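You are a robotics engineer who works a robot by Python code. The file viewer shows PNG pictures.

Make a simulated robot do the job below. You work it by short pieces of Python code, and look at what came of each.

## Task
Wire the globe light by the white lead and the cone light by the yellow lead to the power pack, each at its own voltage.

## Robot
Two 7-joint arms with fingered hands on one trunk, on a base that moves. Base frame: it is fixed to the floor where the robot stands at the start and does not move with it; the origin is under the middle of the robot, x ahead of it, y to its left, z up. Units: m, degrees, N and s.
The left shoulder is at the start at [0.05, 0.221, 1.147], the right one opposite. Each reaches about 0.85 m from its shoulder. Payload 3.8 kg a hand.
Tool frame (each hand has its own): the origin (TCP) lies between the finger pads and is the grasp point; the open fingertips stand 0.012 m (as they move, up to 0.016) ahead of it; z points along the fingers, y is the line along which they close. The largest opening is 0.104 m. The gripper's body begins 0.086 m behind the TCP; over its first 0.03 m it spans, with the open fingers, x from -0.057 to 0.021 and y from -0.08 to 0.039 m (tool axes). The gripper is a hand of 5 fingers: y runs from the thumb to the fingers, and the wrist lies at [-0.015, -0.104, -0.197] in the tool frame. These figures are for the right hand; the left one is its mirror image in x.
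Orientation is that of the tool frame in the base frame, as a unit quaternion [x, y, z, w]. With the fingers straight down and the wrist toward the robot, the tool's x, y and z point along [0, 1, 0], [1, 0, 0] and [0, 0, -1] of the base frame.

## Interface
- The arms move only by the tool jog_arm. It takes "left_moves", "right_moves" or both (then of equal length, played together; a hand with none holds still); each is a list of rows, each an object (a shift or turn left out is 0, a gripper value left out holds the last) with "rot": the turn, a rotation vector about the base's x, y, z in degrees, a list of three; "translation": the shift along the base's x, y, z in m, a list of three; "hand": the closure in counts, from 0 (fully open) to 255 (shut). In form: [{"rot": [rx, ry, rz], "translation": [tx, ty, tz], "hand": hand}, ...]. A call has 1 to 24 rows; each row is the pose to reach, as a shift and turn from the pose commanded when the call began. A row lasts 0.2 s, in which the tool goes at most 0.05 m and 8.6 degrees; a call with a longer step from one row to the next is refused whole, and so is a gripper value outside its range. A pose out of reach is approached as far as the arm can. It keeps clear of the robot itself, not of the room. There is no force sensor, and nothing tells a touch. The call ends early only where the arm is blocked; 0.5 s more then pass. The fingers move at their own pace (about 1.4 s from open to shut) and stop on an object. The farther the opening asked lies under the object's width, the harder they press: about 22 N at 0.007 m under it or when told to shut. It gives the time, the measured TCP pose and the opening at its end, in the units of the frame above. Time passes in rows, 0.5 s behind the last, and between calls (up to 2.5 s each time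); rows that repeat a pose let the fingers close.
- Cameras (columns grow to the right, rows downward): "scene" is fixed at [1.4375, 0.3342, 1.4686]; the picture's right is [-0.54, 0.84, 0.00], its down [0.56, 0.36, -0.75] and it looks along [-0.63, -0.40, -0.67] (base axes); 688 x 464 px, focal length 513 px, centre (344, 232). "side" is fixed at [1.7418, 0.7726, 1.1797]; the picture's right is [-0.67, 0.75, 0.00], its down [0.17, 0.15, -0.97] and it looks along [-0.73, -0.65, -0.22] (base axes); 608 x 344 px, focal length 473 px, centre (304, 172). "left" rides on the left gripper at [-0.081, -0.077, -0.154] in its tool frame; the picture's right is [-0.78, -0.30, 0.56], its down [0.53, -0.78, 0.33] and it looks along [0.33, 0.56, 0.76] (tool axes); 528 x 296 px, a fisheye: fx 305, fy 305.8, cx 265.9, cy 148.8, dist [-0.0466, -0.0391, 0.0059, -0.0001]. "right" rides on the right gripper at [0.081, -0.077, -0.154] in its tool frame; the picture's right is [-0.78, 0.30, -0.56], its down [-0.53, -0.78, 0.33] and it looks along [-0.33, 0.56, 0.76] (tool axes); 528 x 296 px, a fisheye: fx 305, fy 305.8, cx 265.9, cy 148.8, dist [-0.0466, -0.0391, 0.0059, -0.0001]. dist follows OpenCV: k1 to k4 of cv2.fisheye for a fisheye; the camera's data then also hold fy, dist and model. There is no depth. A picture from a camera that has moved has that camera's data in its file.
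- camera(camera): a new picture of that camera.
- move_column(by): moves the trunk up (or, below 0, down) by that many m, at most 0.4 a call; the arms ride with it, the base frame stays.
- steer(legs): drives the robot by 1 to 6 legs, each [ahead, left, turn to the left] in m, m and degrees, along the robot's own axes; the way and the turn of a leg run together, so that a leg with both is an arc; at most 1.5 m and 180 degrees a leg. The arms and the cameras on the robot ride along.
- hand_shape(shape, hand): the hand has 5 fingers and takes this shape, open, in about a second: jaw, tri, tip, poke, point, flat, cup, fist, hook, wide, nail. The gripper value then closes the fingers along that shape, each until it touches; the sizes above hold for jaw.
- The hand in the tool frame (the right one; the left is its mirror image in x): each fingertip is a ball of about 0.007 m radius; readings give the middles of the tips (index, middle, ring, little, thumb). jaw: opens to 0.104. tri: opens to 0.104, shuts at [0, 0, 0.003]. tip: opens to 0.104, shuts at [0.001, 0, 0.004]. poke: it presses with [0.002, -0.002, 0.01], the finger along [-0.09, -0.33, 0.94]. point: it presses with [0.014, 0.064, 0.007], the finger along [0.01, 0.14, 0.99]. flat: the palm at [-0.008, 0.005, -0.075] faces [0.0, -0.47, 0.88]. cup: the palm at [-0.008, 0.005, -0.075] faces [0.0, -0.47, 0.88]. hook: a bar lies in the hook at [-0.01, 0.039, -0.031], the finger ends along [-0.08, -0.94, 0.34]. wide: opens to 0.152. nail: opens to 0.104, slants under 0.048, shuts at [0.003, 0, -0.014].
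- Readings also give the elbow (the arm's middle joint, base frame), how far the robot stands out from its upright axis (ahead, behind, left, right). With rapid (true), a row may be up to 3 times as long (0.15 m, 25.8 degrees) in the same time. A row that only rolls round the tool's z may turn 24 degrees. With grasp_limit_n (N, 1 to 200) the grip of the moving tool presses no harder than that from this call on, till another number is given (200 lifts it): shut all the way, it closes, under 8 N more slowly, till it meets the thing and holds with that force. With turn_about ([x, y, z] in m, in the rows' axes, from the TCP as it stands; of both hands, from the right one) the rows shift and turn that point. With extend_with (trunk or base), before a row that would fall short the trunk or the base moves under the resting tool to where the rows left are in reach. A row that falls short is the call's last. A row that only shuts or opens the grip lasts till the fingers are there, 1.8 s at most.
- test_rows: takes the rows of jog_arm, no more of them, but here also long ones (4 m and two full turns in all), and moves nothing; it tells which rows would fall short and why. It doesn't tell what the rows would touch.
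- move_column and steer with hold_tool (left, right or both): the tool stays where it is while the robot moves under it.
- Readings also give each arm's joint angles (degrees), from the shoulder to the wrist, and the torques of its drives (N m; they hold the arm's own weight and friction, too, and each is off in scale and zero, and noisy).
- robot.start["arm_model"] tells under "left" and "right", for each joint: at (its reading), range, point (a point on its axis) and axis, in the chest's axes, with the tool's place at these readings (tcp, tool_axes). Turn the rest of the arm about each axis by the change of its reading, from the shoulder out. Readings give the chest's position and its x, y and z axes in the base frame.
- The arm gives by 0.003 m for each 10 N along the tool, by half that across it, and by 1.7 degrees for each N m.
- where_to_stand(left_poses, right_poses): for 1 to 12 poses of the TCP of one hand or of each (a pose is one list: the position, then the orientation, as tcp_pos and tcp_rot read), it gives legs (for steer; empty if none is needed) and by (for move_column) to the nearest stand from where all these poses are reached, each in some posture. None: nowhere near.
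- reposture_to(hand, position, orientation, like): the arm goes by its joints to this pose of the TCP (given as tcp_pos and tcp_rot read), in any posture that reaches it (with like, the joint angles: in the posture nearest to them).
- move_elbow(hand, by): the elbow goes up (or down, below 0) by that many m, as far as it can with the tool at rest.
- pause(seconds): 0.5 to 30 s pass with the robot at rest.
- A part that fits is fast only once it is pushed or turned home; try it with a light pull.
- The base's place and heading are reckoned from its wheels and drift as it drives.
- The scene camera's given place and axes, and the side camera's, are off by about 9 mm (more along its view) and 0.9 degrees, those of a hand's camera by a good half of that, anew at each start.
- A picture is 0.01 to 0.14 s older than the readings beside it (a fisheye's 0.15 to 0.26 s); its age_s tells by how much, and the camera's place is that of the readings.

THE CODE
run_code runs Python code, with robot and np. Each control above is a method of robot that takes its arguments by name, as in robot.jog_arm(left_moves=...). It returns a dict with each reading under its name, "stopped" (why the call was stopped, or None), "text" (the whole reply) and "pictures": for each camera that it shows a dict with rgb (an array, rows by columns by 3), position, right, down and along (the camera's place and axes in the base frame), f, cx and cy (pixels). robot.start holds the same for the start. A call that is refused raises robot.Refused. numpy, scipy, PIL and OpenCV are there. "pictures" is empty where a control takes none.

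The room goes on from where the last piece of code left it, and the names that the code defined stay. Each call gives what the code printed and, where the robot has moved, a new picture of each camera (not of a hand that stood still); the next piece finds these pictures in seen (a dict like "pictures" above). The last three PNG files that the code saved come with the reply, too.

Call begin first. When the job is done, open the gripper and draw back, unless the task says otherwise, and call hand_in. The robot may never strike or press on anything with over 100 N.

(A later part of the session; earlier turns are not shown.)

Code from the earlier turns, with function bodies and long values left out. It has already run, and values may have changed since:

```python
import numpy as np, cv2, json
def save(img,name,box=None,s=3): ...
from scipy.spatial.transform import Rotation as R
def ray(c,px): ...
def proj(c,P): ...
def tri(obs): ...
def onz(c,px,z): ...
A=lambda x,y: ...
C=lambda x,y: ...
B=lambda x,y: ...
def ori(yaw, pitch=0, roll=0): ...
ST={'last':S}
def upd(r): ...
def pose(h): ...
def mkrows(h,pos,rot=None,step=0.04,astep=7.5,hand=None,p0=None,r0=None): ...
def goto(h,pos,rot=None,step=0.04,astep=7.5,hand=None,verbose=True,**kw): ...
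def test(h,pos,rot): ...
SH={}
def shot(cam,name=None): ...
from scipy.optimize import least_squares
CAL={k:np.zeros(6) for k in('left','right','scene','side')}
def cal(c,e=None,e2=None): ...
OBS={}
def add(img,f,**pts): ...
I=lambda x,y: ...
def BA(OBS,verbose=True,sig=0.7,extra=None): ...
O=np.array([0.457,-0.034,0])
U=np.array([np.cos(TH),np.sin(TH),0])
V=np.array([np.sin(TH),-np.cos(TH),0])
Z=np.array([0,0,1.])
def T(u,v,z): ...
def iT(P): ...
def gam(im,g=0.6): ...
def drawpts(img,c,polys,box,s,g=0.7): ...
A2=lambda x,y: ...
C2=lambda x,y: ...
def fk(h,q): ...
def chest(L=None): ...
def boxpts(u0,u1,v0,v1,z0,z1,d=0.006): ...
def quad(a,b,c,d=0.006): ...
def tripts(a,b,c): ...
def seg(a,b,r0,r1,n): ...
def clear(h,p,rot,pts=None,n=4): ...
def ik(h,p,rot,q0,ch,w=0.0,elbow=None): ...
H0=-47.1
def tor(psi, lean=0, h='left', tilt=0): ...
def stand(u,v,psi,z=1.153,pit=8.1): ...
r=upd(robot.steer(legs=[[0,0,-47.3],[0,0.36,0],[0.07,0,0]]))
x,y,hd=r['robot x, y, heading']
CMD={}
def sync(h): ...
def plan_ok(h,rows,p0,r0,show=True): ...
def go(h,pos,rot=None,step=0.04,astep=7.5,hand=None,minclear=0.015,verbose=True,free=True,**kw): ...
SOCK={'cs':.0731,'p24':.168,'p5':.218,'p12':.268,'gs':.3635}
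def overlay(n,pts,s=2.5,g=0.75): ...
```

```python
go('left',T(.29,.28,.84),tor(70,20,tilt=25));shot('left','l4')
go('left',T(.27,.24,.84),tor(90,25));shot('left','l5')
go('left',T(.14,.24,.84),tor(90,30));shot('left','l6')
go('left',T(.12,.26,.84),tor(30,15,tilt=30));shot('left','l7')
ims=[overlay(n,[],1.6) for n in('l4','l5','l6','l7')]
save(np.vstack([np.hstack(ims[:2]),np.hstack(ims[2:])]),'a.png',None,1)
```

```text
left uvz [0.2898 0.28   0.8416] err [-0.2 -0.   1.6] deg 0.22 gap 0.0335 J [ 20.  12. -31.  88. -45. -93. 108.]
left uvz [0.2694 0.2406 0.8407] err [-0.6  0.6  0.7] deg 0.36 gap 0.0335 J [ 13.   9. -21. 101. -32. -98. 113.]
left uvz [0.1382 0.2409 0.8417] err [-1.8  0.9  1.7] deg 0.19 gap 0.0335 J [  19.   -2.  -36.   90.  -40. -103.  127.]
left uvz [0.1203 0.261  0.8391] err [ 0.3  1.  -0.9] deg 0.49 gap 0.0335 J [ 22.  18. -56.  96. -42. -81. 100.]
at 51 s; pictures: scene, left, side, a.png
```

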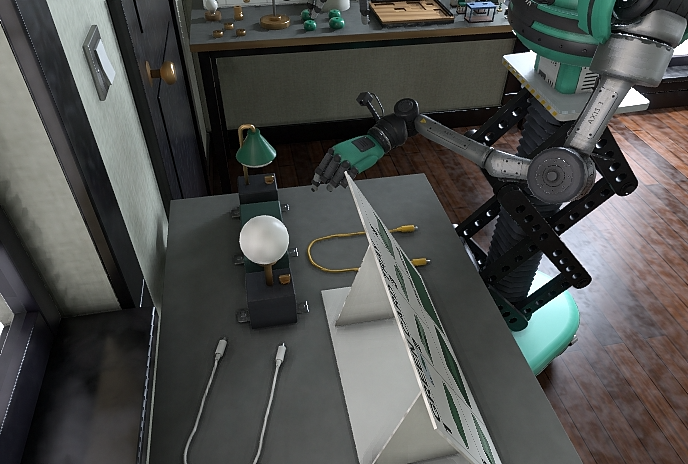

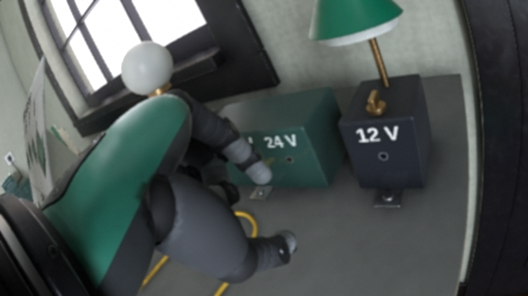

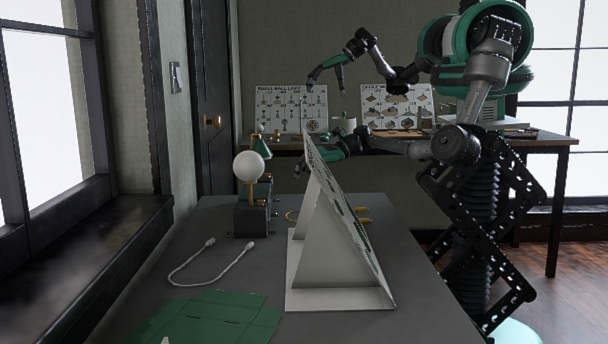

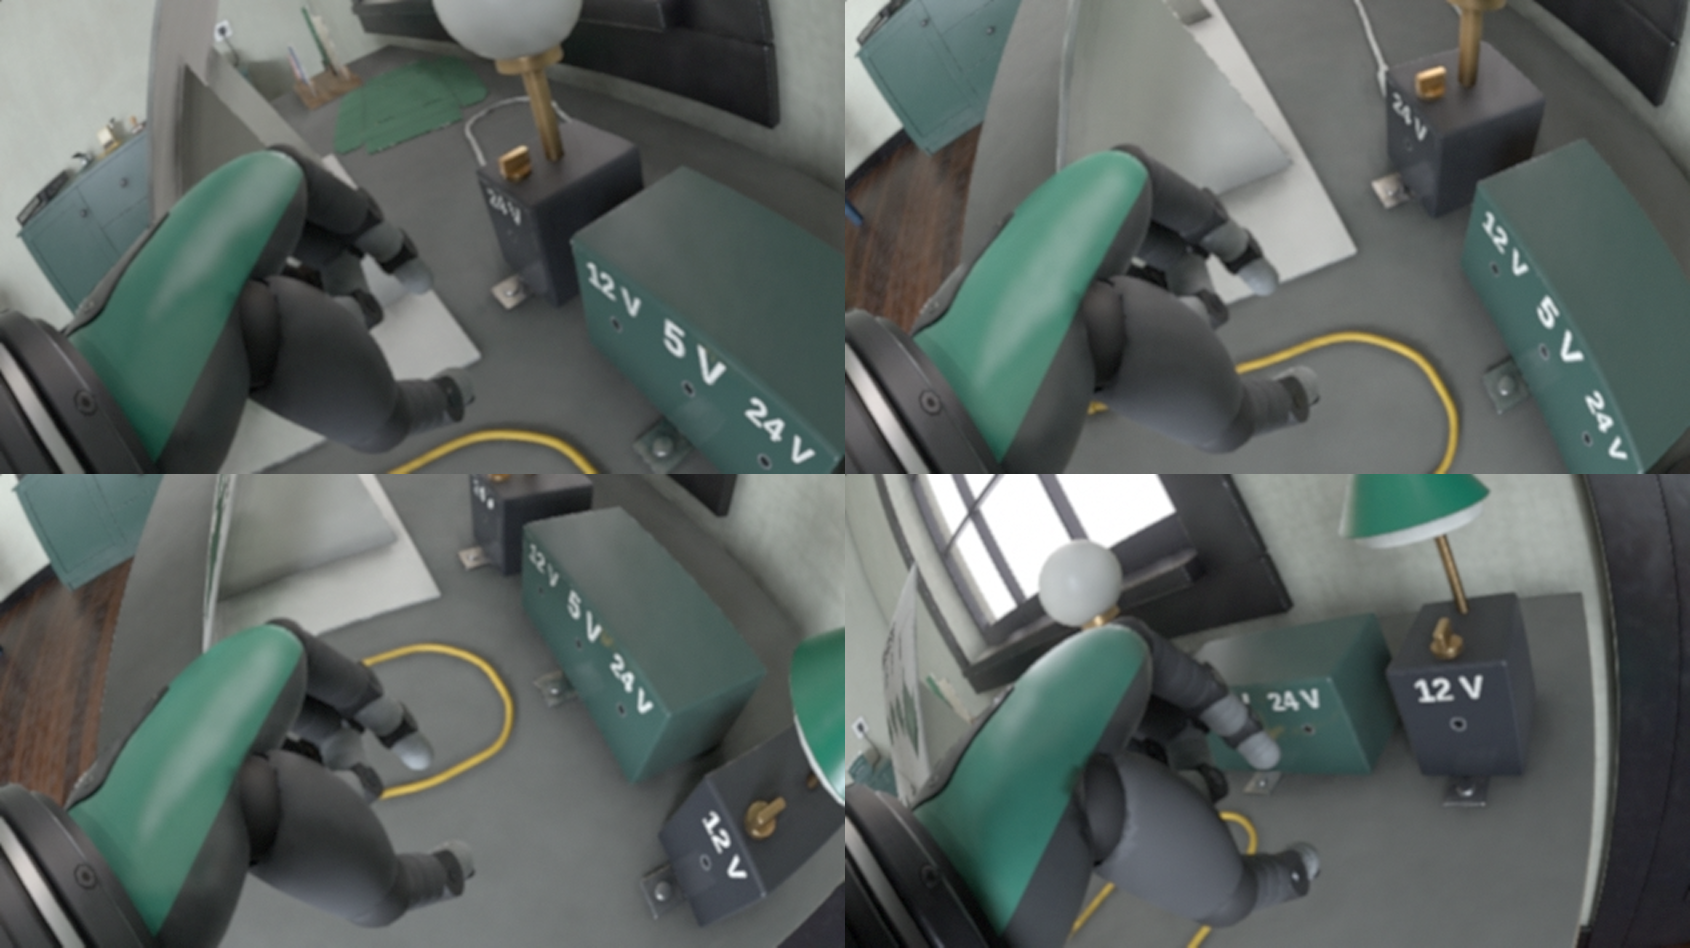

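```python
go('left',T(.25,.15,1.0),ori(H0,0))
upd(robot.hand_shape(shape='fist',hand='right'));sync('right')
go('right',T(-.05,.2,.95),ori(H0+30,25))
go('right',T(.04,.27,.85),ori(H0+20,35));shot('right','r4')
go('right',T(.06,.28,.83),ori(H0+65,35));shot('right','r5')
go('left',T(.30,.08,1.08),ori(H0-10,0))
go('right',T(.20,.28,.83),ori(H0+55,40));shot('right','r6')
go('right',T(.25,.28,.84),ori(H0+40,30,10));shot('right','r7')
ims=[overlay(n,[],1.6) for n in('r4','r5','r6','r7')]
save(np.vstack([np.hstack(ims[:2]),np.hstack(ims[2:])]),'a.png',None,1)
```

```text
left uvz [0.2517 0.1488 1.0003] err [ 1.7 -1.2  0.3] deg 0.18 gap 0.0335 J [ 22.  62. -22. 139.  41. -87.  52.]
right uvz [-0.0499  0.2014  0.9518] err [0.1 1.4 1.8] deg 0.29 gap 0.0002 J [ 20.  51. -40. 128.  21. -44.  33.]
right uvz [0.0369 0.2682 0.8489] err [-3.1 -1.8 -1.1] deg 0.19 gap 0.0002 J [ 12.  16. -40.  99. -22. -30.  42.]
right uvz [0.0605 0.2804 0.8299] err [ 0.5  0.4 -0.1] deg 0.36 gap 0.0002 J [  68.   30. -103.   71.   20.   21.   47.]
  OFF [  8.1795 -51.0128 -47.1   ] [0.5495 0.1623 5.7449] ['left hand out of reach, approached as far as the arm can: row 2 (row 2: joint 4 at its end (1 is at the shoulder); short by 0.03 m and 2.0 degrees)', "left joints allow a turn about the tool's z of: [230.0, 0.0]"]
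left uvz [0.2713 0.1229 1.0329] err [-28.7  42.9 -47.1] deg 5.77 gap 0.0335 J [ 12.  74.  -5. 144.  55. -81.  50.]
right uvz [0.1999 0.2795 0.8312] err [-0.1 -0.5  1.2] deg 0.32 gap 0.0002 J [ 48.  11. -77.  65.  18.   3.  29.]
right uvz [0.2523 0.2806 0.8398] err [ 2.3  0.6 -0.2] deg 0.19 gap 0.0002 J [ 40.  -3. -60.  63.   9. -20.  34.]
at 63 s; pictures: scene, right, left, side, a.png
```

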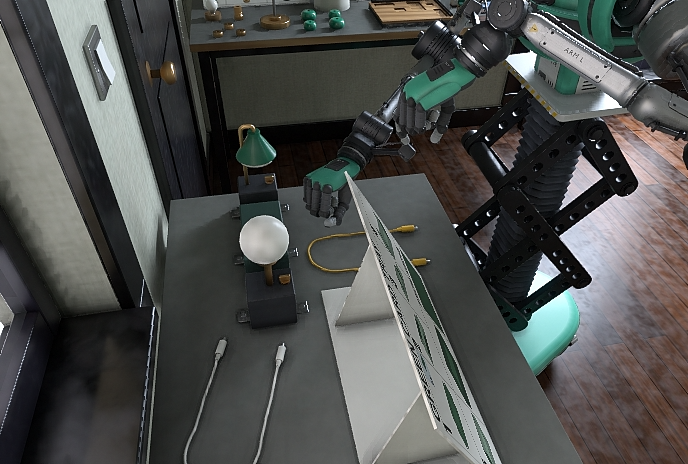

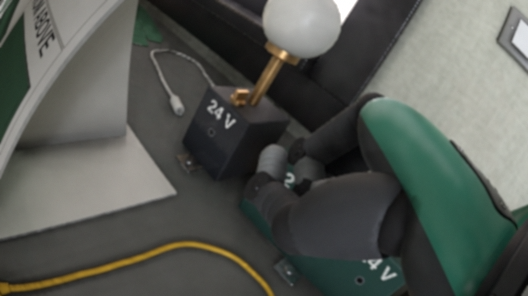

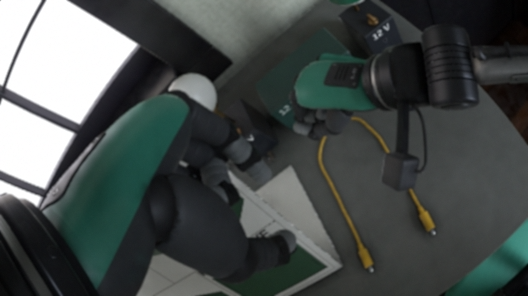

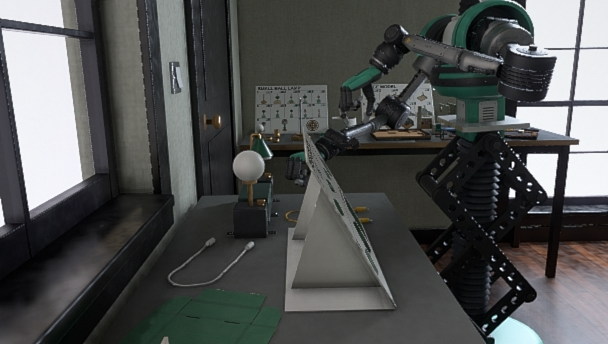

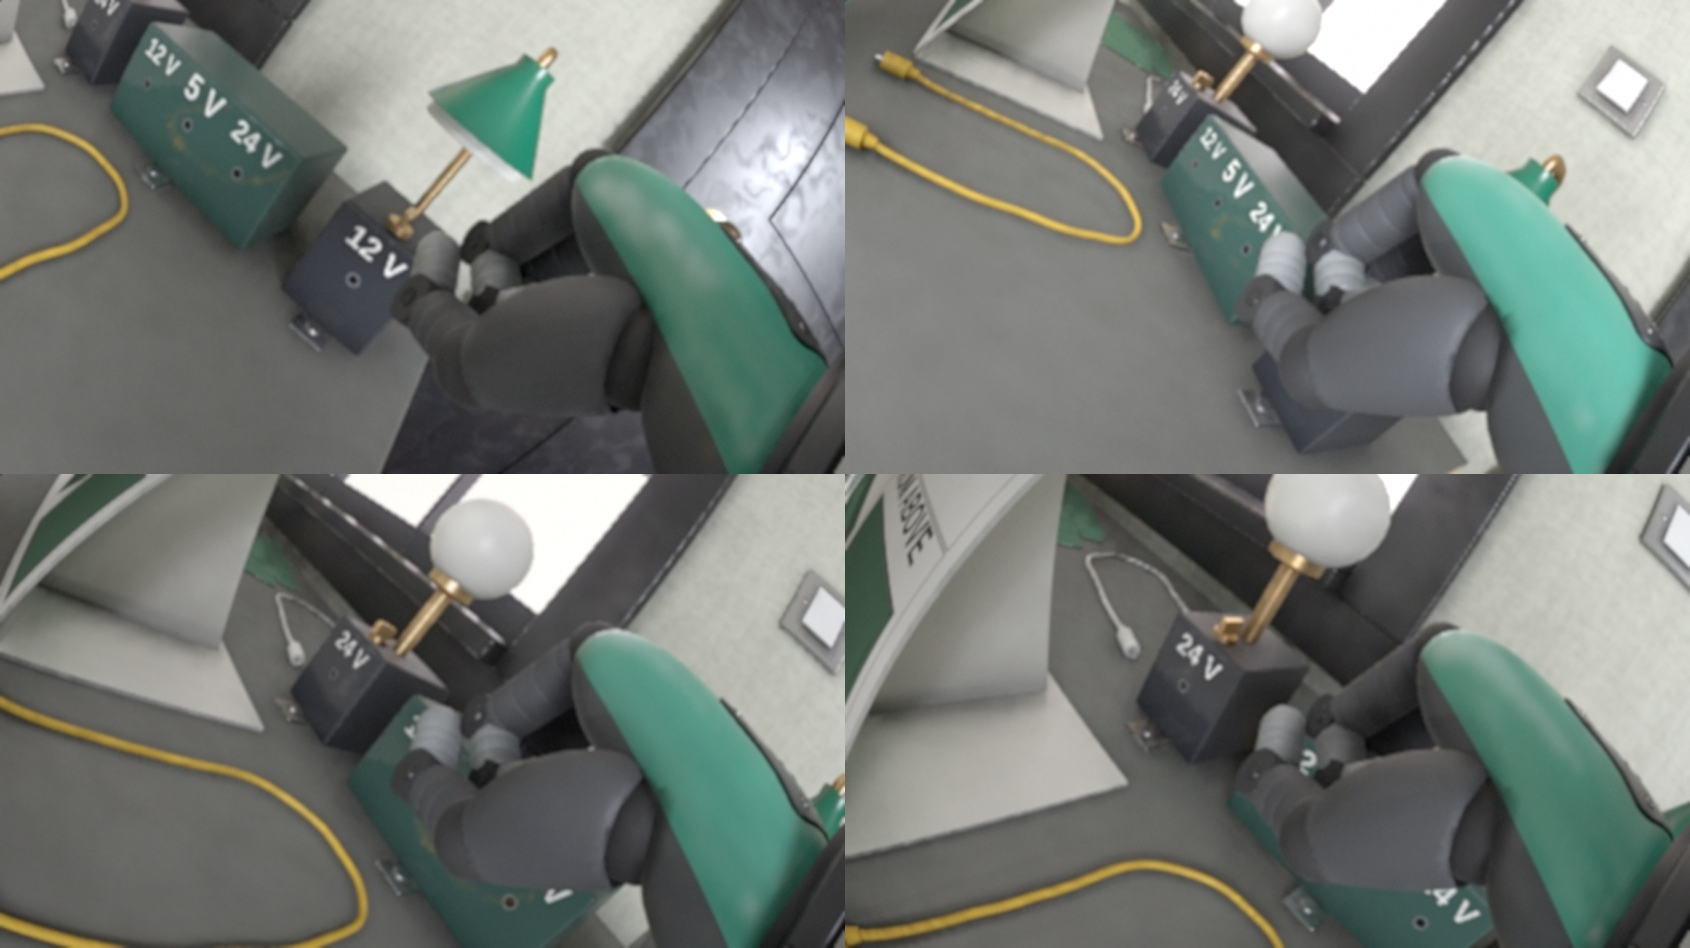

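```python
from scipy.ndimage import gaussian_filter
def rays(c,px):
    px=np.asarray(px,float);x=(px[...,0]-c['cx'])/c['f'];y=(px[...,1]-c['cy'])/c.get('fy',c['f'])
    if c.get('model')=='fisheye':
        td=np.hypot(x,y);k=c['dist'];t=td.copy()
        for _ in range(10):t-=(t*(1+k[0]*t**2+k[1]*t**4+k[2]*t**6+k[3]*t**8)-td)/(1+3*k[0]*t**2+5*k[1]*t**4+7*k[2]*t**6+9*k[3]*t**8)
        s=np.sin(t)/np.maximum(td,1e-9);d=np.stack([x*s,y*s,np.cos(t)],-1)
    else:d=np.stack([x,y,np.ones_like(x)],-1)
    return d@np.array([c['right'],c['down'],c['along']])
def fitsock(n,px,u,rh=.0028,rr=.0046,blur=0.9):
    c=cal(SH[n]);P=T(u,.357,.802);J=np.array([proj(c,P+.001*U)-proj(c,P),proj(c,P+.001*Z)-proj(c,P)]).T/.001;Ji=np.linalg.inv(J)
    w=int(np.linalg.norm(J,2)*.0065)+2;x0,y0=np.round(px).astype(int)
    if y0+w>=296 or x0+w>=528 or y0-w<0: w=min(295-y0,527-x0,y0)
    im=SH[n]['rgb'][y0-w:y0+w+1,x0-w:x0+w+1].astype(float).mean(2);ss=5
    g=(np.arange((2*w+1)*ss)+.5)/ss-.5-w;gx,gy=np.meshgrid(g,g);yy,xx=np.mgrid[-w:w+1,-w:w+1]
    m=np.hypot(*(Ji@np.array([xx.ravel(),yy.ravel()])))<.0085+2*np.linalg.norm(Ji,2)*.5
    def f(o):
        r=np.hypot(Ji[0,0]*(gx-o[0])+Ji[0,1]*(gy-o[1]),Ji[1,0]*(gx-o[0])+Ji[1,1]*(gy-o[1]))
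        b=[gaussian_filter(1/(1+np.exp(np.clip((r-a)/.00008,-30,30))),blur*ss)[ss//2::ss,ss//2::ss].ravel() for a in(rh,rr)]
        Am=np.array(b+[np.ones(im.size),xx.ravel(),yy.ravel()]).T[m];co=np.linalg.lstsq(Am,im.ravel()[m],rcond=None)[0]
        return Am@co-im.ravel()[m]
    s=least_squares(f,np.array(px)-[x0,y0],diff_step=None,x_scale=.3,max_nfev=20)
    return np.array([x0,y0])+s.x,np.sqrt((s.fun**2).mean())
OBS0=dict(OBS);OBS={}
def M(tx,ty):return lambda x,y:((x-845*tx+.5)/1.6-.5,(y-474*ty+.5)/1.6-.5)
add('l1',B,p12=(755,510),p5=(836,447),p24=(917,380),cs=(1056,258),bb=(727,687),pt=(932,291),pb=(865,242),ct=(989,243))
add('l2',B,p12=(657,550),p5=(760,483),p24=(870,408),cs=(1067,262),pt=(884,291),pb=(846,253),bt=(58,280))
add('l3',B,p12=(759,422),p5=(864,400),p24=(992,374),cs=(1270,308),pt=(1033,264),pb=(1047,130),gl=(464,188))
add('l4',M(0,0),p12=(616,324),p5=(688,388),p24=(765,461),bb=(481,357))
add('l5',M(1,0),p12=(1495,269),p5=(1545,351),p24=(1587,439),gs=(1409,146),bb=(1357,252),su=(1291,162))
add('l6',M(0,1),p12=(541,590),p5=(579,643),p24=(622,710),cs=(706,862),bb=(440,595),su=(397,541),pt=(668,714),pb=(767,670))
add('l7',M(1,1),p24=(1309,729),cs=(1458,723),gl=(1080,582))
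add('r4',M(0,0),p12=(147,84),p5=(187,125),p24=(237,173),cs=(353,280),bb=(44,91),pb=(347,149))
add('r5',M(1,0),p12=(1196,168),p5=(1217,203),p24=(1246,249),bb=(1103,140),su=(1087,88),bf=(916,50),yn=(876,58))
add('r6',M(0,1),gs=(334,674),p24=(510,902),bb=(263,730),su=(222,645),gl=(482,549))
add('r7',M(1,1),gs=(1183,686),p24=(1420,922),bb=(1128,785),su=(1047,692))
for (n,k),px in list(OBS.items()):
    if k in SOCK:
        q,e=fitsock(n,px,SOCK[k]);d=q-px
        if np.abs(d).max()<1.2:OBS[(n,k)]=tuple(q)
        else:print('rej',n,k,d)
E,X=BA(OBS,sig=0.5)
for k in X:print(k,iT(X[k]))
```

```text
rej l5 gs [-0.7448 -1.328 ]
rej r5 p12 [0.4319 3.2324]
rms 0.7956387815637056
  big ('l3', 'cs') [1.4187 2.5855]
  big ('l3', 'gl') [ 2.4101 -1.2853]
  big ('l5', 'bb') [ 0.8793 -1.5416]
  big ('l6', 'su') [-1.3995  0.0837]
  big ('l6', 'pb') [-1.6511  0.0159]
  big ('l7', 'cs') [-0.1741 -1.714 ]
  big ('l7', 'gl') [-1.2847  3.6022]
  big ('r4', 'bb') [ 0.0678 -1.5152]
  big ('r5', 'p24') [-0.2828  1.3371]
left [-1.5124  0.8795 -1.038 ] [ 0.4929 -0.5972 -0.1026]
right [ 0.7766 -4.471   8.8379] [-0.1234  0.1527 -0.4377]
scene [ 0. -0. -0.] [0. 0. 0.]
side [-0. -0.  0.] [-0. -0. -0.]
bb [ 0.9038 -0.028   0.7682] [1.  0.6 1.6]
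cs [ 0.7556 -0.2419  0.8057] [0.8 1.  1.5]
gl [ 0.9834 -0.0719  0.9389] [4.9 1.  1.6]
gs [ 0.956  -0.0425  0.8093] [1.6 0.7 1.8]
p12 [ 0.896  -0.1069  0.8053] [0.9 0.6 1.4]
p24 [ 0.8246 -0.1765  0.8053] [0.7 0.7 1.4]
p5 [ 0.8604 -0.1415  0.8054] [0.8 0.7 1.4]
pb [ 0.8569 -0.2519  0.8395] [1.4 1.3 1.5]
pt [ 0.8044 -0.1978  0.8387] [0.9 0.9 1.4]
su [0.9447 0.0324 0.7799] [1.6 0.9 1.9]
bb [0.3314 0.2997 0.7682]
cs [0.0772 0.3555 0.8057]
gl [0.3598 0.3861 0.9389]
gs [0.3597 0.3459 0.8093]
p12 [0.272  0.3523 0.8053]
p24 [0.1723 0.3546 0.8053]
p5 [0.2224 0.3534 0.8054]
pb [0.1446 0.4319 0.8395]
pt [0.143  0.3565 0.8387]
su [0.4024 0.2834 0.7799]
at 63 s; pictures: none, as the robot has not moved
```

```python
old=SH['r7']['rgb'].copy()
def snap(cam,name=None,wait=0.6):
    if wait:upd(robot.pause(seconds=wait))
    return shot(cam,name)
c=snap('right','r7b');print(c['position']-SH['r7']['position'],fitsock('r7b',OBS[('r7','gs')],.3635),OBS[('r7','gs')],fitsock('r7b',OBS[('r7','p24')],.168),OBS[('r7','p24')])
go('right',T(.20,.28,.83),ori(H0+55,40));shot('right','t1');snap('right','r6b');snap('right','t2')
for n in('r6','t1','r6b','t2'):print(n,SH[n]['position'],SH[n]['tp'],fitsock(n,OBS[('r6','p24')],.168),fitsock(n,OBS[('r6','gs')],.3635))
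```

```text
[-0.0012 -0.001  -0.0002] (array([209.9407, 130.5645]), np.float64(2.0859668215561804)) (np.float64(210.93853135179256), np.float64(131.81268018477587)) (array([359.5226, 278.7245]), np.float64(1.6458875232354158)) (np.float64(359.2605825884631), np.float64(280.03903108198335))
right uvz [0.1993 0.2784 0.8295] err [-0.7 -1.6 -0.5] deg 0.21 gap 0.0002 J [ 47.  11. -76.  65.  17.   4.  30.]
r6 [ 0.6263 -0.0421  0.8989] [ 0.7937 -0.1027  0.8312] (array([318.1533, 267.2828]), np.float64(1.895428022959565)) (array([207.9332, 124.4944]), np.float64(1.152973392554555))
t1 [ 0.6251 -0.0428  0.8983] [ 0.7925 -0.1023  0.8295] (array([317.3246, 264.1519]), np.float64(1.96956366008967)) (array([205.0809, 125.099 ]), np.float64(2.908331257343317))
r6b [ 0.6253 -0.0426  0.8999] [ 0.7928 -0.1024  0.8291] (array([316.569 , 268.3247]), np.float64(6.843424460878665)) (array([206.0235, 124.8499]), np.float64(2.5197334717726316))
t2 [ 0.6254 -0.0426  0.8999] [ 0.7928 -0.1024  0.8292] (array([318.2544, 264.1749]), np.float64(1.985225444295899)) (array([207.5748, 122.0694]), np.float64(1.3579974955517993))
at 66 s; pictures: scene, right, side
```

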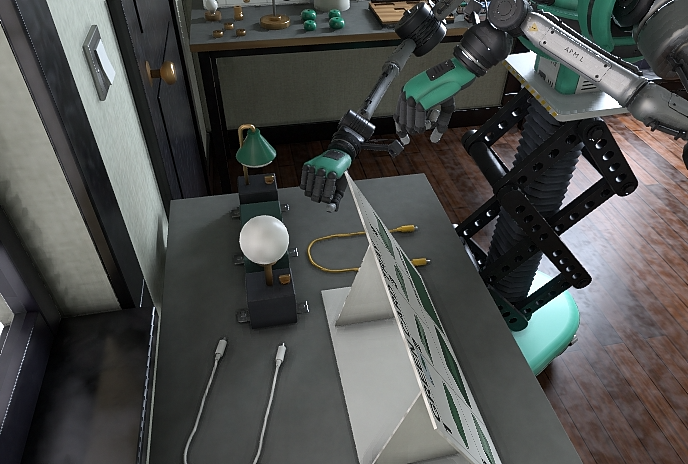

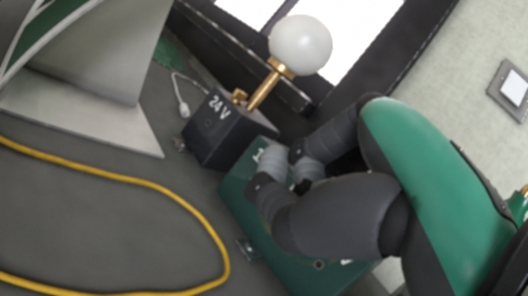

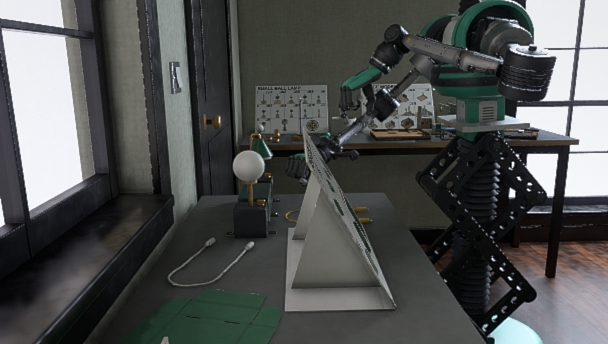

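```python
V_=False
go('right',T(.25,.28,.84),ori(H0+40,30,10),verbose=V_);snap('right','R1')
go('right',T(.22,.27,.85),ori(H0+5,35,0),verbose=V_);snap('right','R2')
go('right',T(.10,.26,.88),ori(H0+5,45,25),verbose=V_);snap('right','R3')
go('right',T(.04,.27,.85),ori(H0+20,35),verbose=V_);snap('right','R4')
go('right',T(.02,.28,.84),ori(H0-25,25),verbose=V_);snap('right','R5')
go('right',T(.03,.27,.82),ori(H0+35,30,-25),verbose=V_);snap('right','R6')
go('right',T(.03,.27,.83),ori(H0+60,45),verbose=V_);snap('right','R7')
go('right',T(-.18,.2,.95),ori(H0+20,20),verbose=V_)
go('left',T(.26,.22,.93),ori(H0-10,25),verbose=V_);snap('left','L1')
go('left',T(.24,.26,.85),ori(H0-5,40),verbose=V_);snap('left','L2')
go('left',T(.22,.27,.85),ori(H0+35,30),verbose=V_);snap('left','L3')
go('left',T(.29,.28,.84),tor(70,20,tilt=25),verbose=V_);snap('left','L4')
go('left',T(.31,.25,.82),tor(70,45,tilt=10),verbose=V_);snap('left','L5')
go('left',T(.26,.22,.83),tor(90,30),verbose=V_);snap('left','L6')
go('left',T(.14,.24,.84),tor(90,30),verbose=V_);snap('left','L7')
go('left',T(.17,.26,.84),tor(30,15,tilt=30),verbose=V_);snap('left','L8')
go('left',T(.19,.27,.84),tor(-15,-10,tilt=40),verbose=V_);snap('left','L9')
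for f,ns in(('a',('R1','R2','R3','R4','R5','R6')),('b',('R7','L1','L2','L3','L4','L5')),('c',('L6','L7','L8','L9'))):
    ims=[overlay(n,[X[k] for k in SOCK],1.6) for n in ns]
    save(np.vstack([np.hstack(ims[i:i+2]) for i in range(0,len(ims),2)]),f+'.png',None,1)
```

```text
Traceback (most recent call last):
  File "code17", line 15, in <module>
    go('left',T(.31,.25,.82),tor(70,45,tilt=10),verbose=V_);snap('left','L5')
    ~~^^^^^^^^^^^^^^^^^^^^^^^^^^^^^^^^^^^^^^^^^^^^^^^^^^^^^
  File "code12", line 18, in go
    if w[0]<minclear: raise RuntimeError(f'clearance {w}')
                      ^^^^^^^^^^^^^^^^^^^^^^^^^^^^^^^^^^^^
RuntimeError: clearance (-0.011, 'palm', 'board')
at 93 s; pictures: scene, right, left, side
```

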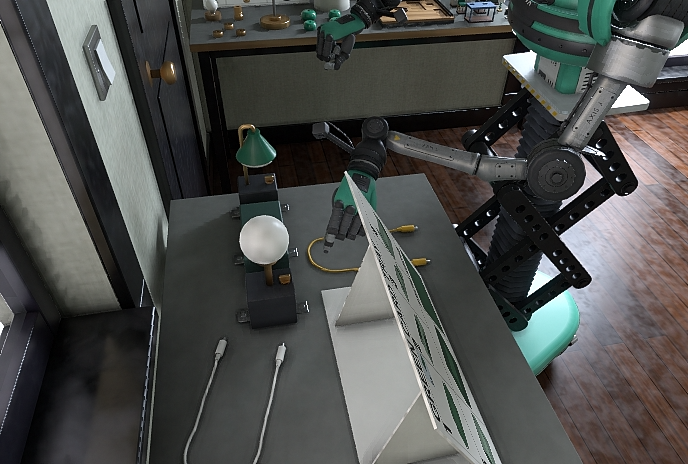

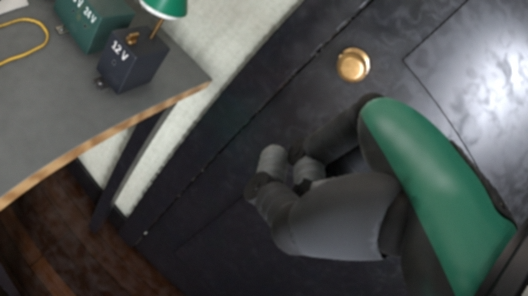

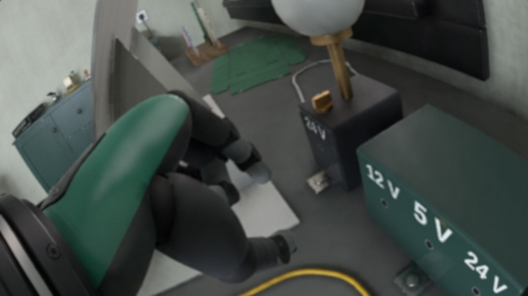

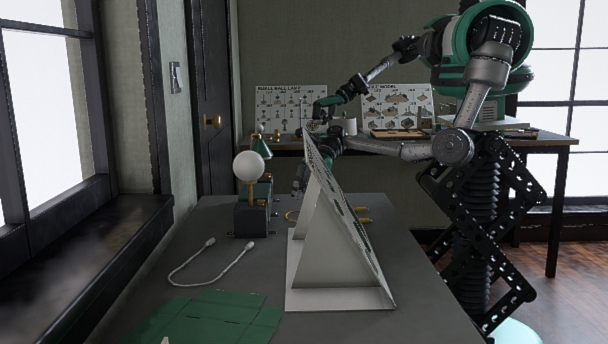

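```python
go('left',T(.275,.26,.83),tor(70,40,tilt=10),verbose=V_);snap('left','L5')
go('left',T(.26,.22,.83),tor(90,30),verbose=V_);snap('left','L6')
go('left',T(.14,.24,.84),tor(90,30),verbose=V_);snap('left','L7')
go('left',T(.17,.26,.84),tor(30,15,tilt=30),verbose=V_);snap('left','L8')
go('left',T(.19,.27,.84),tor(-15,-10,tilt=40),verbose=V_);snap('left','L9')
for f,ns in(('a',('R1','R2','R3','R4','R5','R6')),('b',('R7','L1','L2','L3','L4','L5')),('c',('L6','L7','L8','L9'))):
    ims=[overlay(n,[],1.6) for n in ns]
    save(np.vstack([np.hstack(ims[i:i+2]) for i in range(0,len(ims),2)]),f+'.png',None,1)
```

```text
at 104 s; pictures: scene, left, side, a.png, b.png, c.png
```

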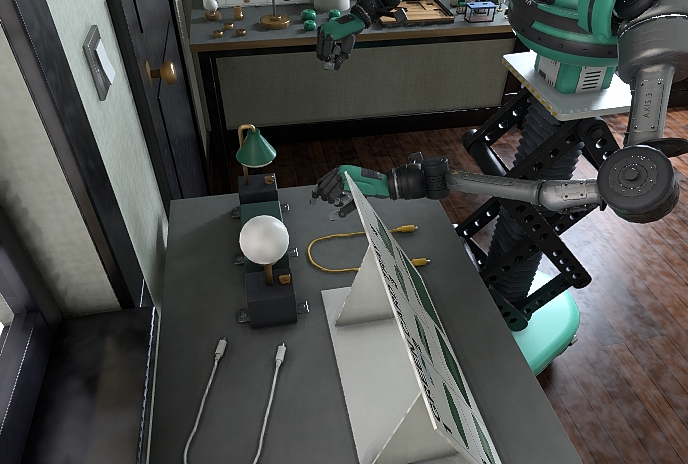

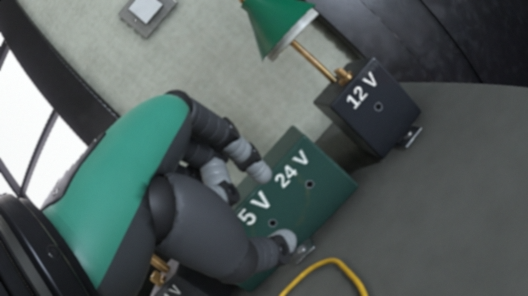

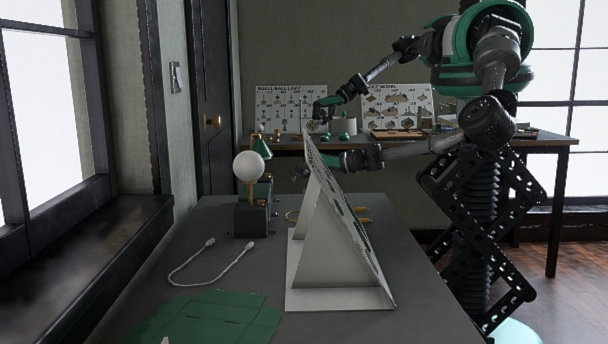

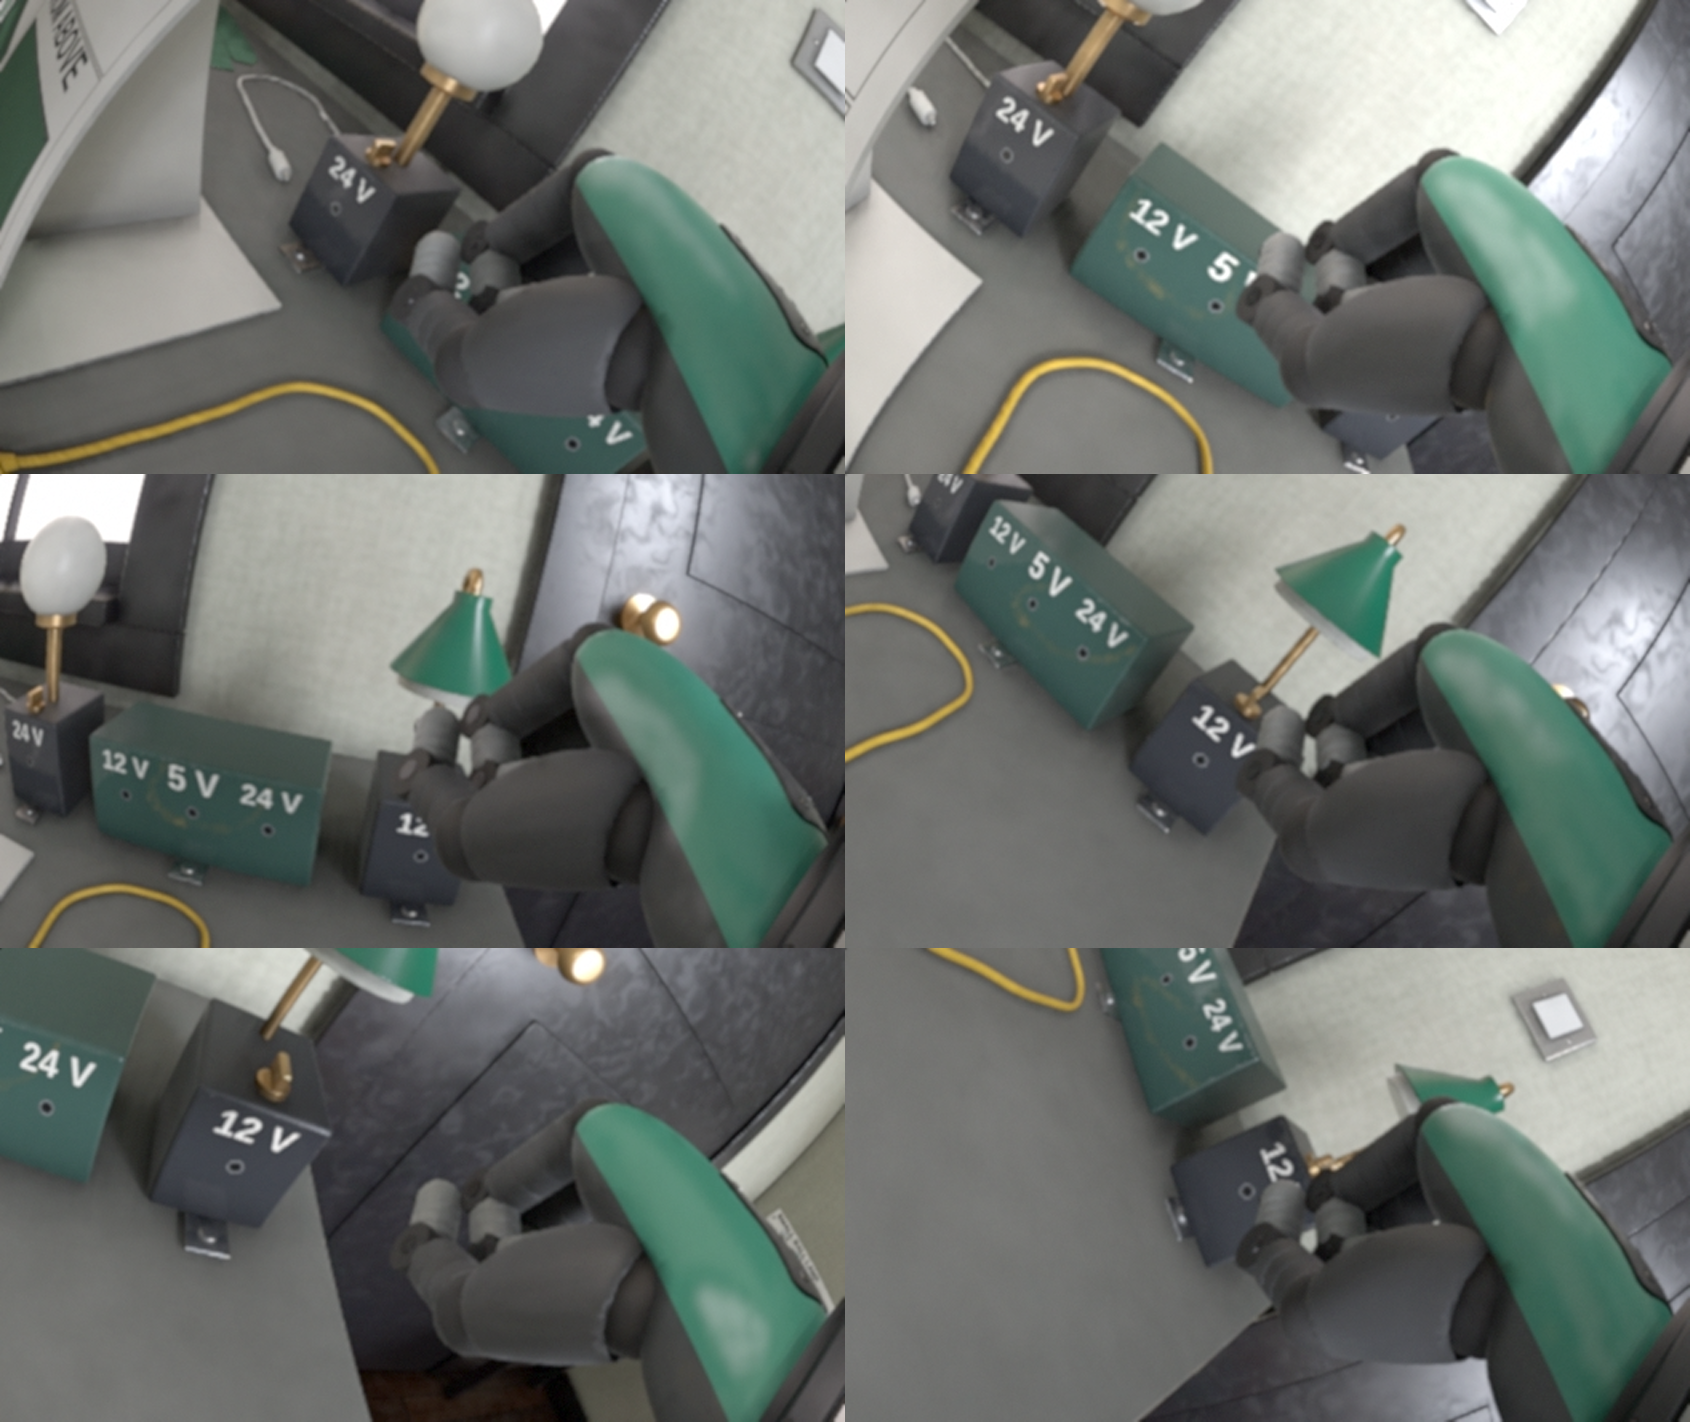

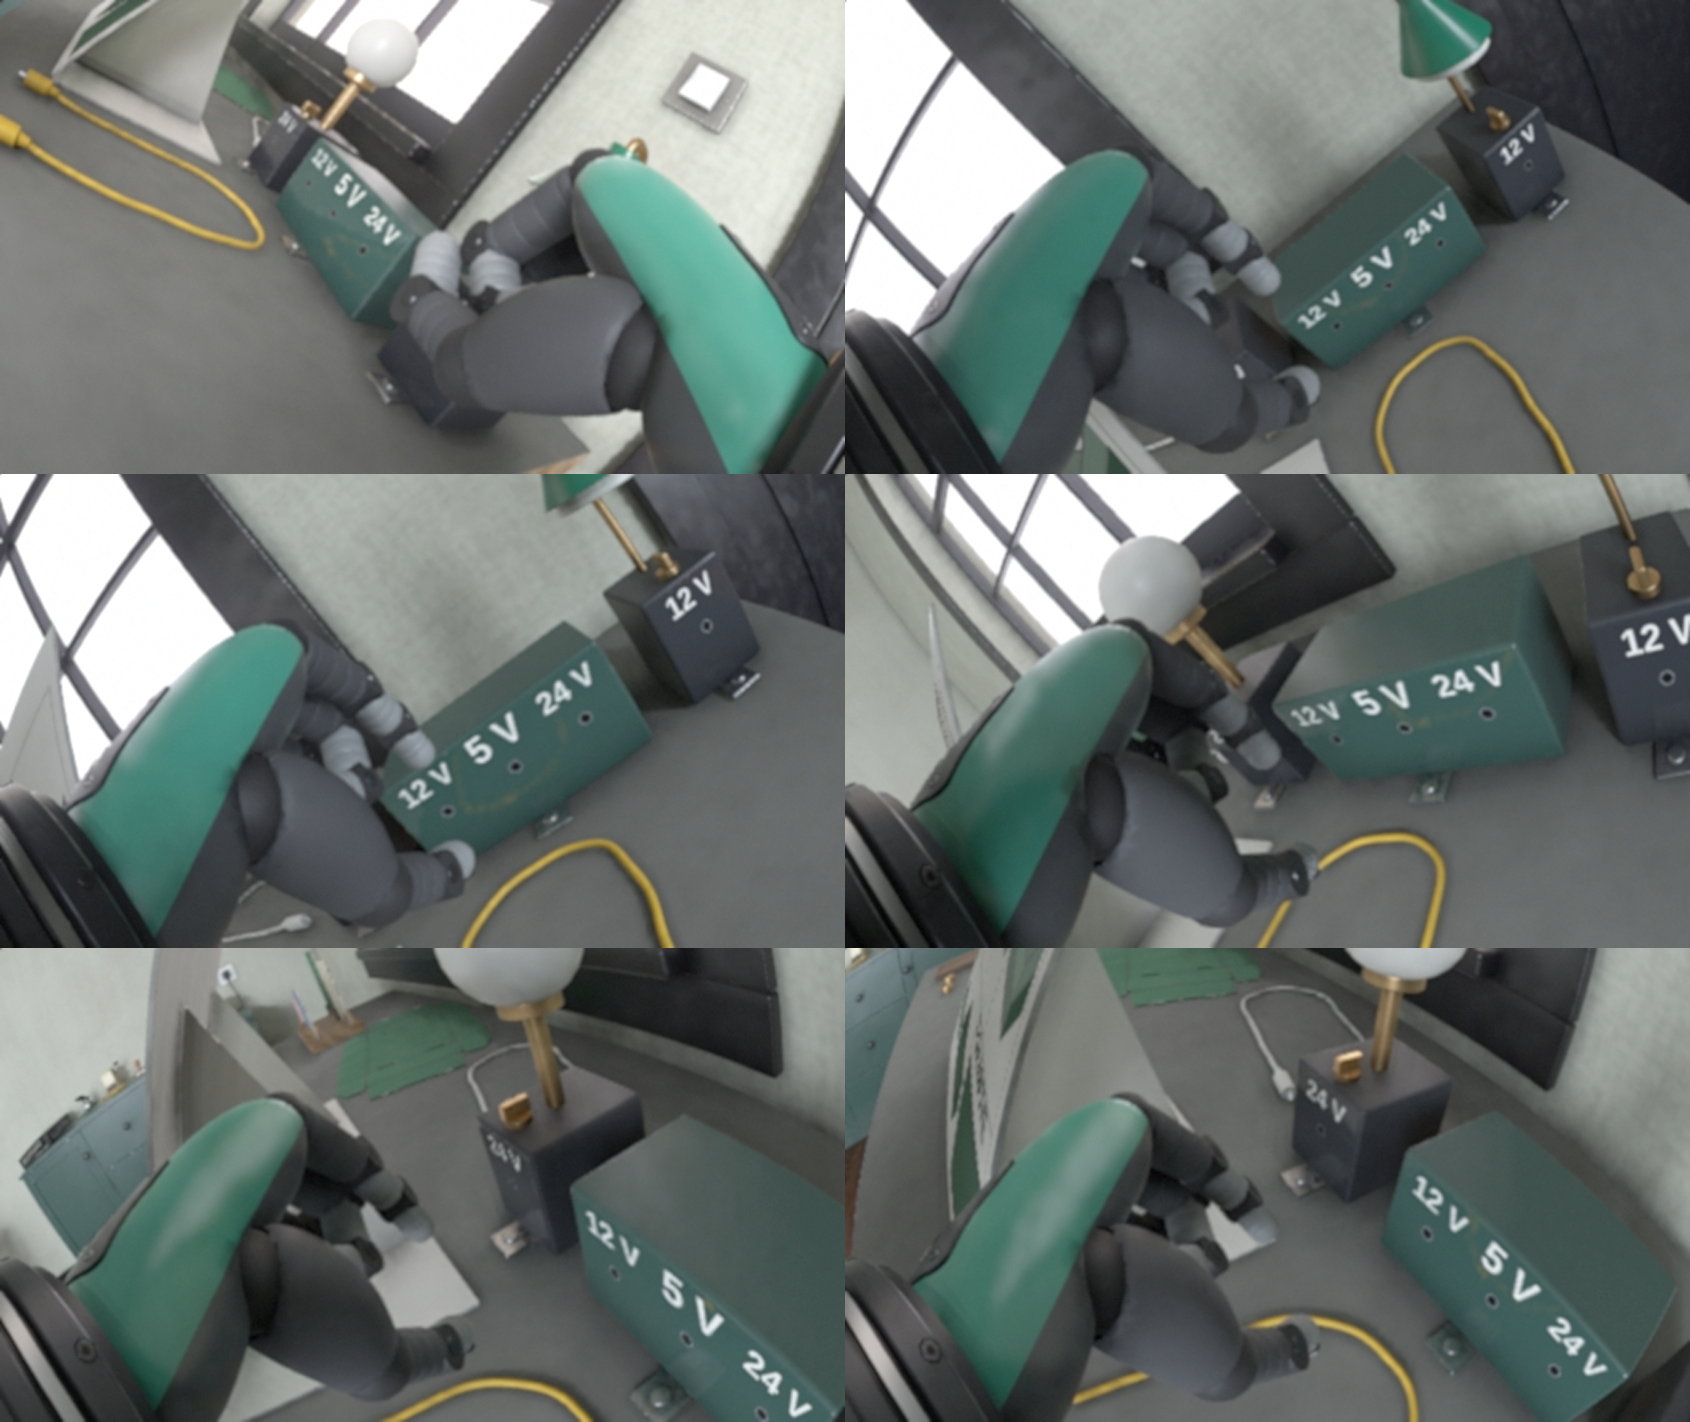

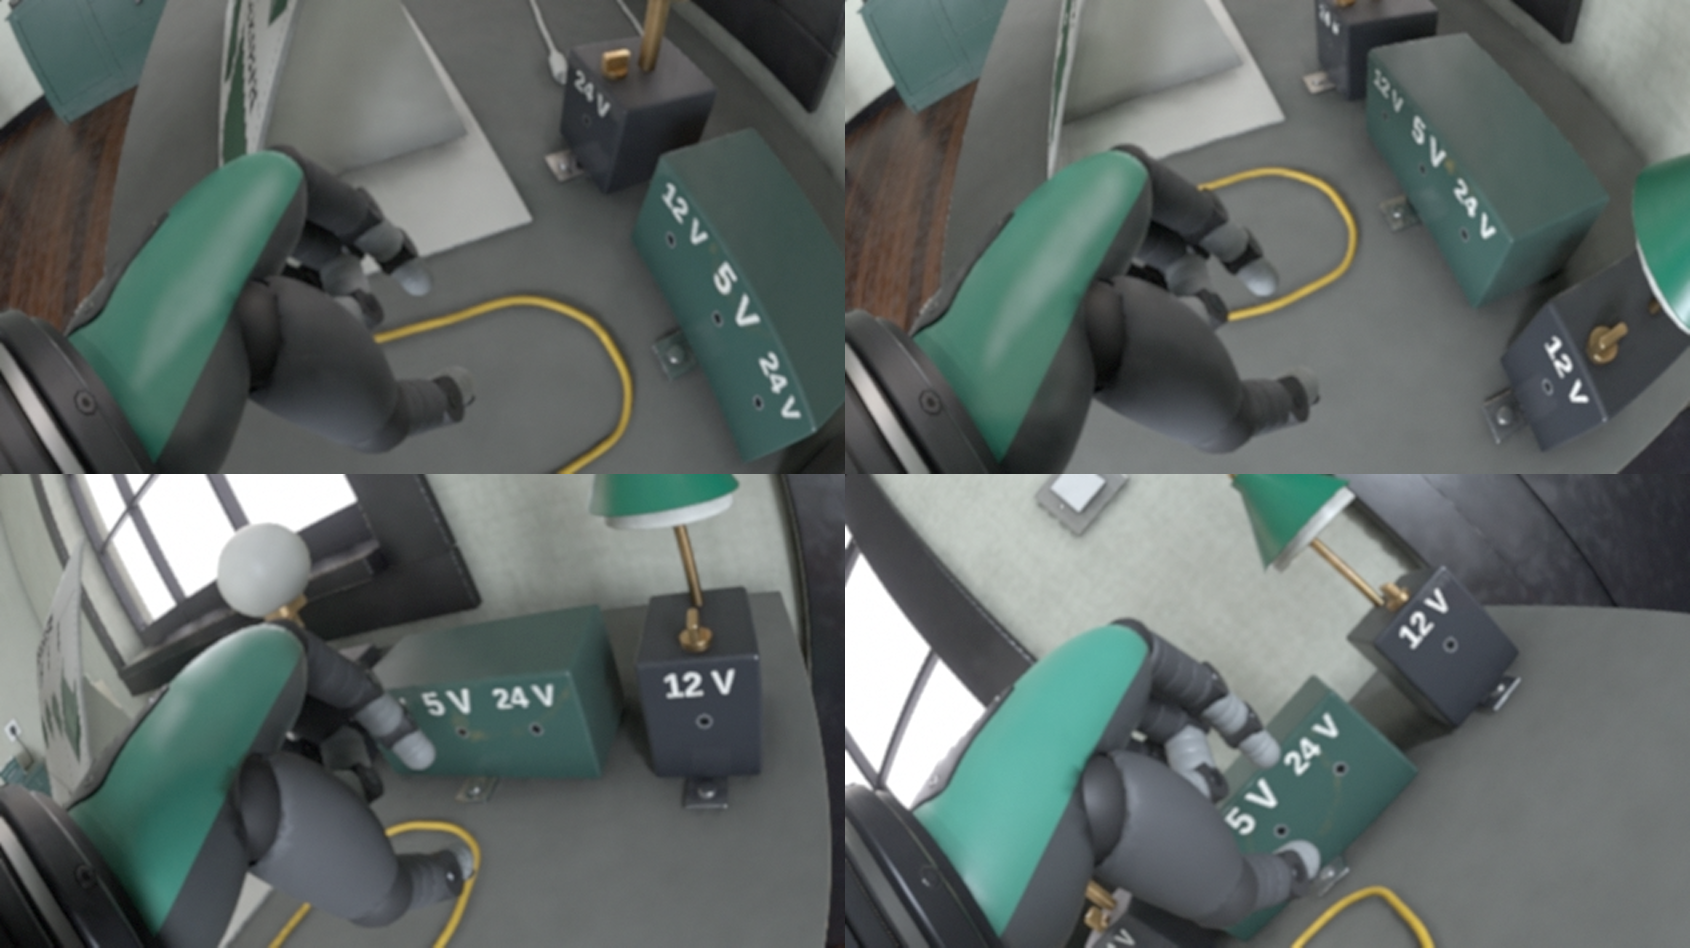

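```python
OBS={}
add('R1',M(0,0),gs=(335,209),p24=(572,443),bb=(281,308),su=(199,215))
add('R2',M(1,0),gs=(1006,155),p12=(1141,255),p5=(1215,306),bb=(982,281))
add('R3',M(0,1),gs=(31,763),p12=(125,794),p5=(192,813),p24=(267,830),cs=(420,856),bb=(35,854),gl=(63,566),pb=(332,741))
add('R4',M(1,1),p12=(991,563),p5=(1032,604),p24=(1082,653),cs=(1200,760),bb=(888,568),pb=(1194,627))
add('R5',M(0,2),p24=(46,1107),cs=(235,1167),pb=(155,973),pt=(123,1058))
add('R6',M(1,2),p5=(1165,979),p24=(1189,1042),cs=(1246,1191),pb=(1286,1085))
add('R7',M(0,0),p12=(307,183),p5=(332,213),p24=(362,249),gl=(382,52),yn=(21,73),bf=(53,76))
add('L1',M(1,0),p12=(1336,326),p5=(1388,286),p24=(1440,243),bb=(1318,439),pb=(1408,155))
add('L2',M(0,1),p12=(447,811),p5=(515,766),p24=(585,718),cs=(706,625),pb=(566,622),bt=(52,627))
add('L3',M(1,1),p12=(1337,738),p5=(1404,727),p24=(1487,713),cs=(1667,677),gl=(1150,587))
add('L4',M(0,2),p12=(615,1273),p5=(686,1339),p24=(762,1414),bb=(480,1305))
add('L5',M(1,2),gs=(1321,1130),p12=(1427,1234),p5=(1492,1300),p24=(1554,1370))
add('L6',M(0,0),gs=(587,120),p12=(671,239),p5=(717,318),p24=(758,402),bb=(532,220),su=(466,133))
add('L7',M(1,0),p5=(1422,169),p24=(1465,235),cs=(1548,386),bb=(1285,119),su=(1242,65),pb=(1609,197))
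add('L8',M(0,1),p5=(461,732),p24=(535,729),cs=(704,721),gl=(264,569),pb=(598,604),pt=(567,670))
add('L9',M(1,1),p5=(1281,831),p24=(1340,768),cs=(1450,644),pb=(1314,676))
for (n,k),px in list(OBS.items()):
    if k in SOCK:
        q,e=fitsock(n,px,SOCK[k]);d=q-px
        if np.abs(d).max()<1.0:OBS[(n,k)]=tuple(q)
        else:print('rej',n,k,d)
E,X=BA({k:v for k,v in OBS.items() if k[1] in SOCK or k[1] in('bb','gl')},sig=0.3)
for k in X:print(k,iT(X[k]))
```

```text
rej R3 gs [-0.8359 -1.2536]
rms 0.1987073870510596
left [-2.2269  0.0205  0.7718] [ 0.0862 -0.2324  0.3781]
right [-1.3163 -3.0034 10.3643] [-0.1436 -0.1513 -0.2303]
scene [-0.  0.  0.] [ 0. -0. -0.]
side [-0.  0.  0.] [-0. -0. -0.]
bb [ 0.9074 -0.0273  0.764 ] [0.6 0.4 0.8]
cs [ 0.7553 -0.24    0.8024] [0.4 0.5 0.6]
gl [ 0.9904 -0.0723  0.9368] [2.1 0.6 0.8]
gs [ 0.9669 -0.0422  0.8017] [0.9 0.5 0.9]
p12 [ 0.8967 -0.1067  0.8028] [0.5 0.4 0.7]
p24 [ 0.8244 -0.175   0.8025] [0.4 0.4 0.6]
p5 [ 0.8605 -0.1409  0.8028] [0.4 0.4 0.6]
bb [0.3345 0.3017 0.764 ]
cs [0.0783 0.354  0.8024]
gl [0.3647 0.3911 0.9368]
gs [0.368  0.3531 0.8017]
p12 [0.2726 0.3526 0.8028]
p24 [0.1731 0.3533 0.8025]
p5 [0.2228 0.353  0.8028]
at 104 s; pictures: none, as the robot has not moved
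```

```python
CAL['left']=E['left'];CAL['right']=E['right']
SU={'cs':.073,'p24':.168,'p5':.218,'p12':.268,'gs':.363}
def setframe(X):
    global O,U,V,H0,ZS
    ks=[k for k in SU if k in X];P=np.array([X[k] for k in ks]);u=np.array([SU[k] for k in ks])
    d=np.polyfit(u,P[:,:2],1)[0];th=np.arctan2(d[1],d[0])
    U=np.array([np.cos(th),np.sin(th),0]);V=np.array([np.sin(th),-np.cos(th),0]);H0=np.degrees(th)-90
    O=(P-u[:,None]*U-.357*V).mean(0);ZS=O[2];O[2]=0
    print('frame',O,H0,ZS,np.linalg.norm(d),[(k,iT(X[k])) for k in X])
setframe(X);X1=dict(X);OBS1=dict(OBS)
go('left',T(.22,.16,.86),tor(0,0,tilt=10),verbose=V_)
go('left',T(.21,.08,.81),tor(0,0,tilt=0));snap('left','P1')
go('left',T(.20,.06,.80),tor(-60,0,tilt=0));snap('left','P2')
def crop(n,P,w=50,s=7,polys=[],g=0.8):
    c=cal(SH[n]);q=np.round(proj(c,P)).astype(int);H_,W_=SH[n]['rgb'].shape[:2]
    x0=int(np.clip(q[0]-w,0,W_-2*w));y0=int(np.clip(q[1]-w,0,H_-2*w));print(n,'box',x0,y0,'s',s)
    return drawpts(SH[n]['rgb'],c,polys,(x0,y0,x0+2*w,y0+2*w),s,g)
save(np.vstack([overlay('P1',[],2),overlay('P2',[],2)]),'a.png',None,1)
save(np.hstack([crop(n,T(.194,.10,.768)) for n in('P1','P2')]),'b.png',None,1)
```

```text
frame [ 0.4577 -0.0292  0.    ] -46.90053505713309 0.8024248704092699 0.9983900015594983 [('bb', array([0.3297, 0.3059, 0.764 ])), ('cs', array([0.0733, 0.3573, 0.8024])), ('gl', array([0.3596, 0.3954, 0.9368])), ('gs', array([0.363 , 0.3574, 0.8017])), ('p12', array([0.2677, 0.3565, 0.8028])), ('p24', array([0.1682, 0.357 , 0.8025])), ('p5', array([0.2179, 0.3568, 0.8028]))]
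left uvz [0.21   0.081  0.8096] err [ 0.   1.  -0.4] deg 0.12 gap 0.0336 J [ 20.  65. -63. 133.   4. -67.  78.]
left uvz [0.1995 0.0612 0.8015] err [-0.5  1.2  1.5] deg 0.48 gap 0.0336 J [ 40.  75. -79. 125.  55. -28.  -3.]
P1 box 261 136 s 7
P2 box 205 156 s 7
at 110 s; pictures: scene, left, side, a.png, b.png
```

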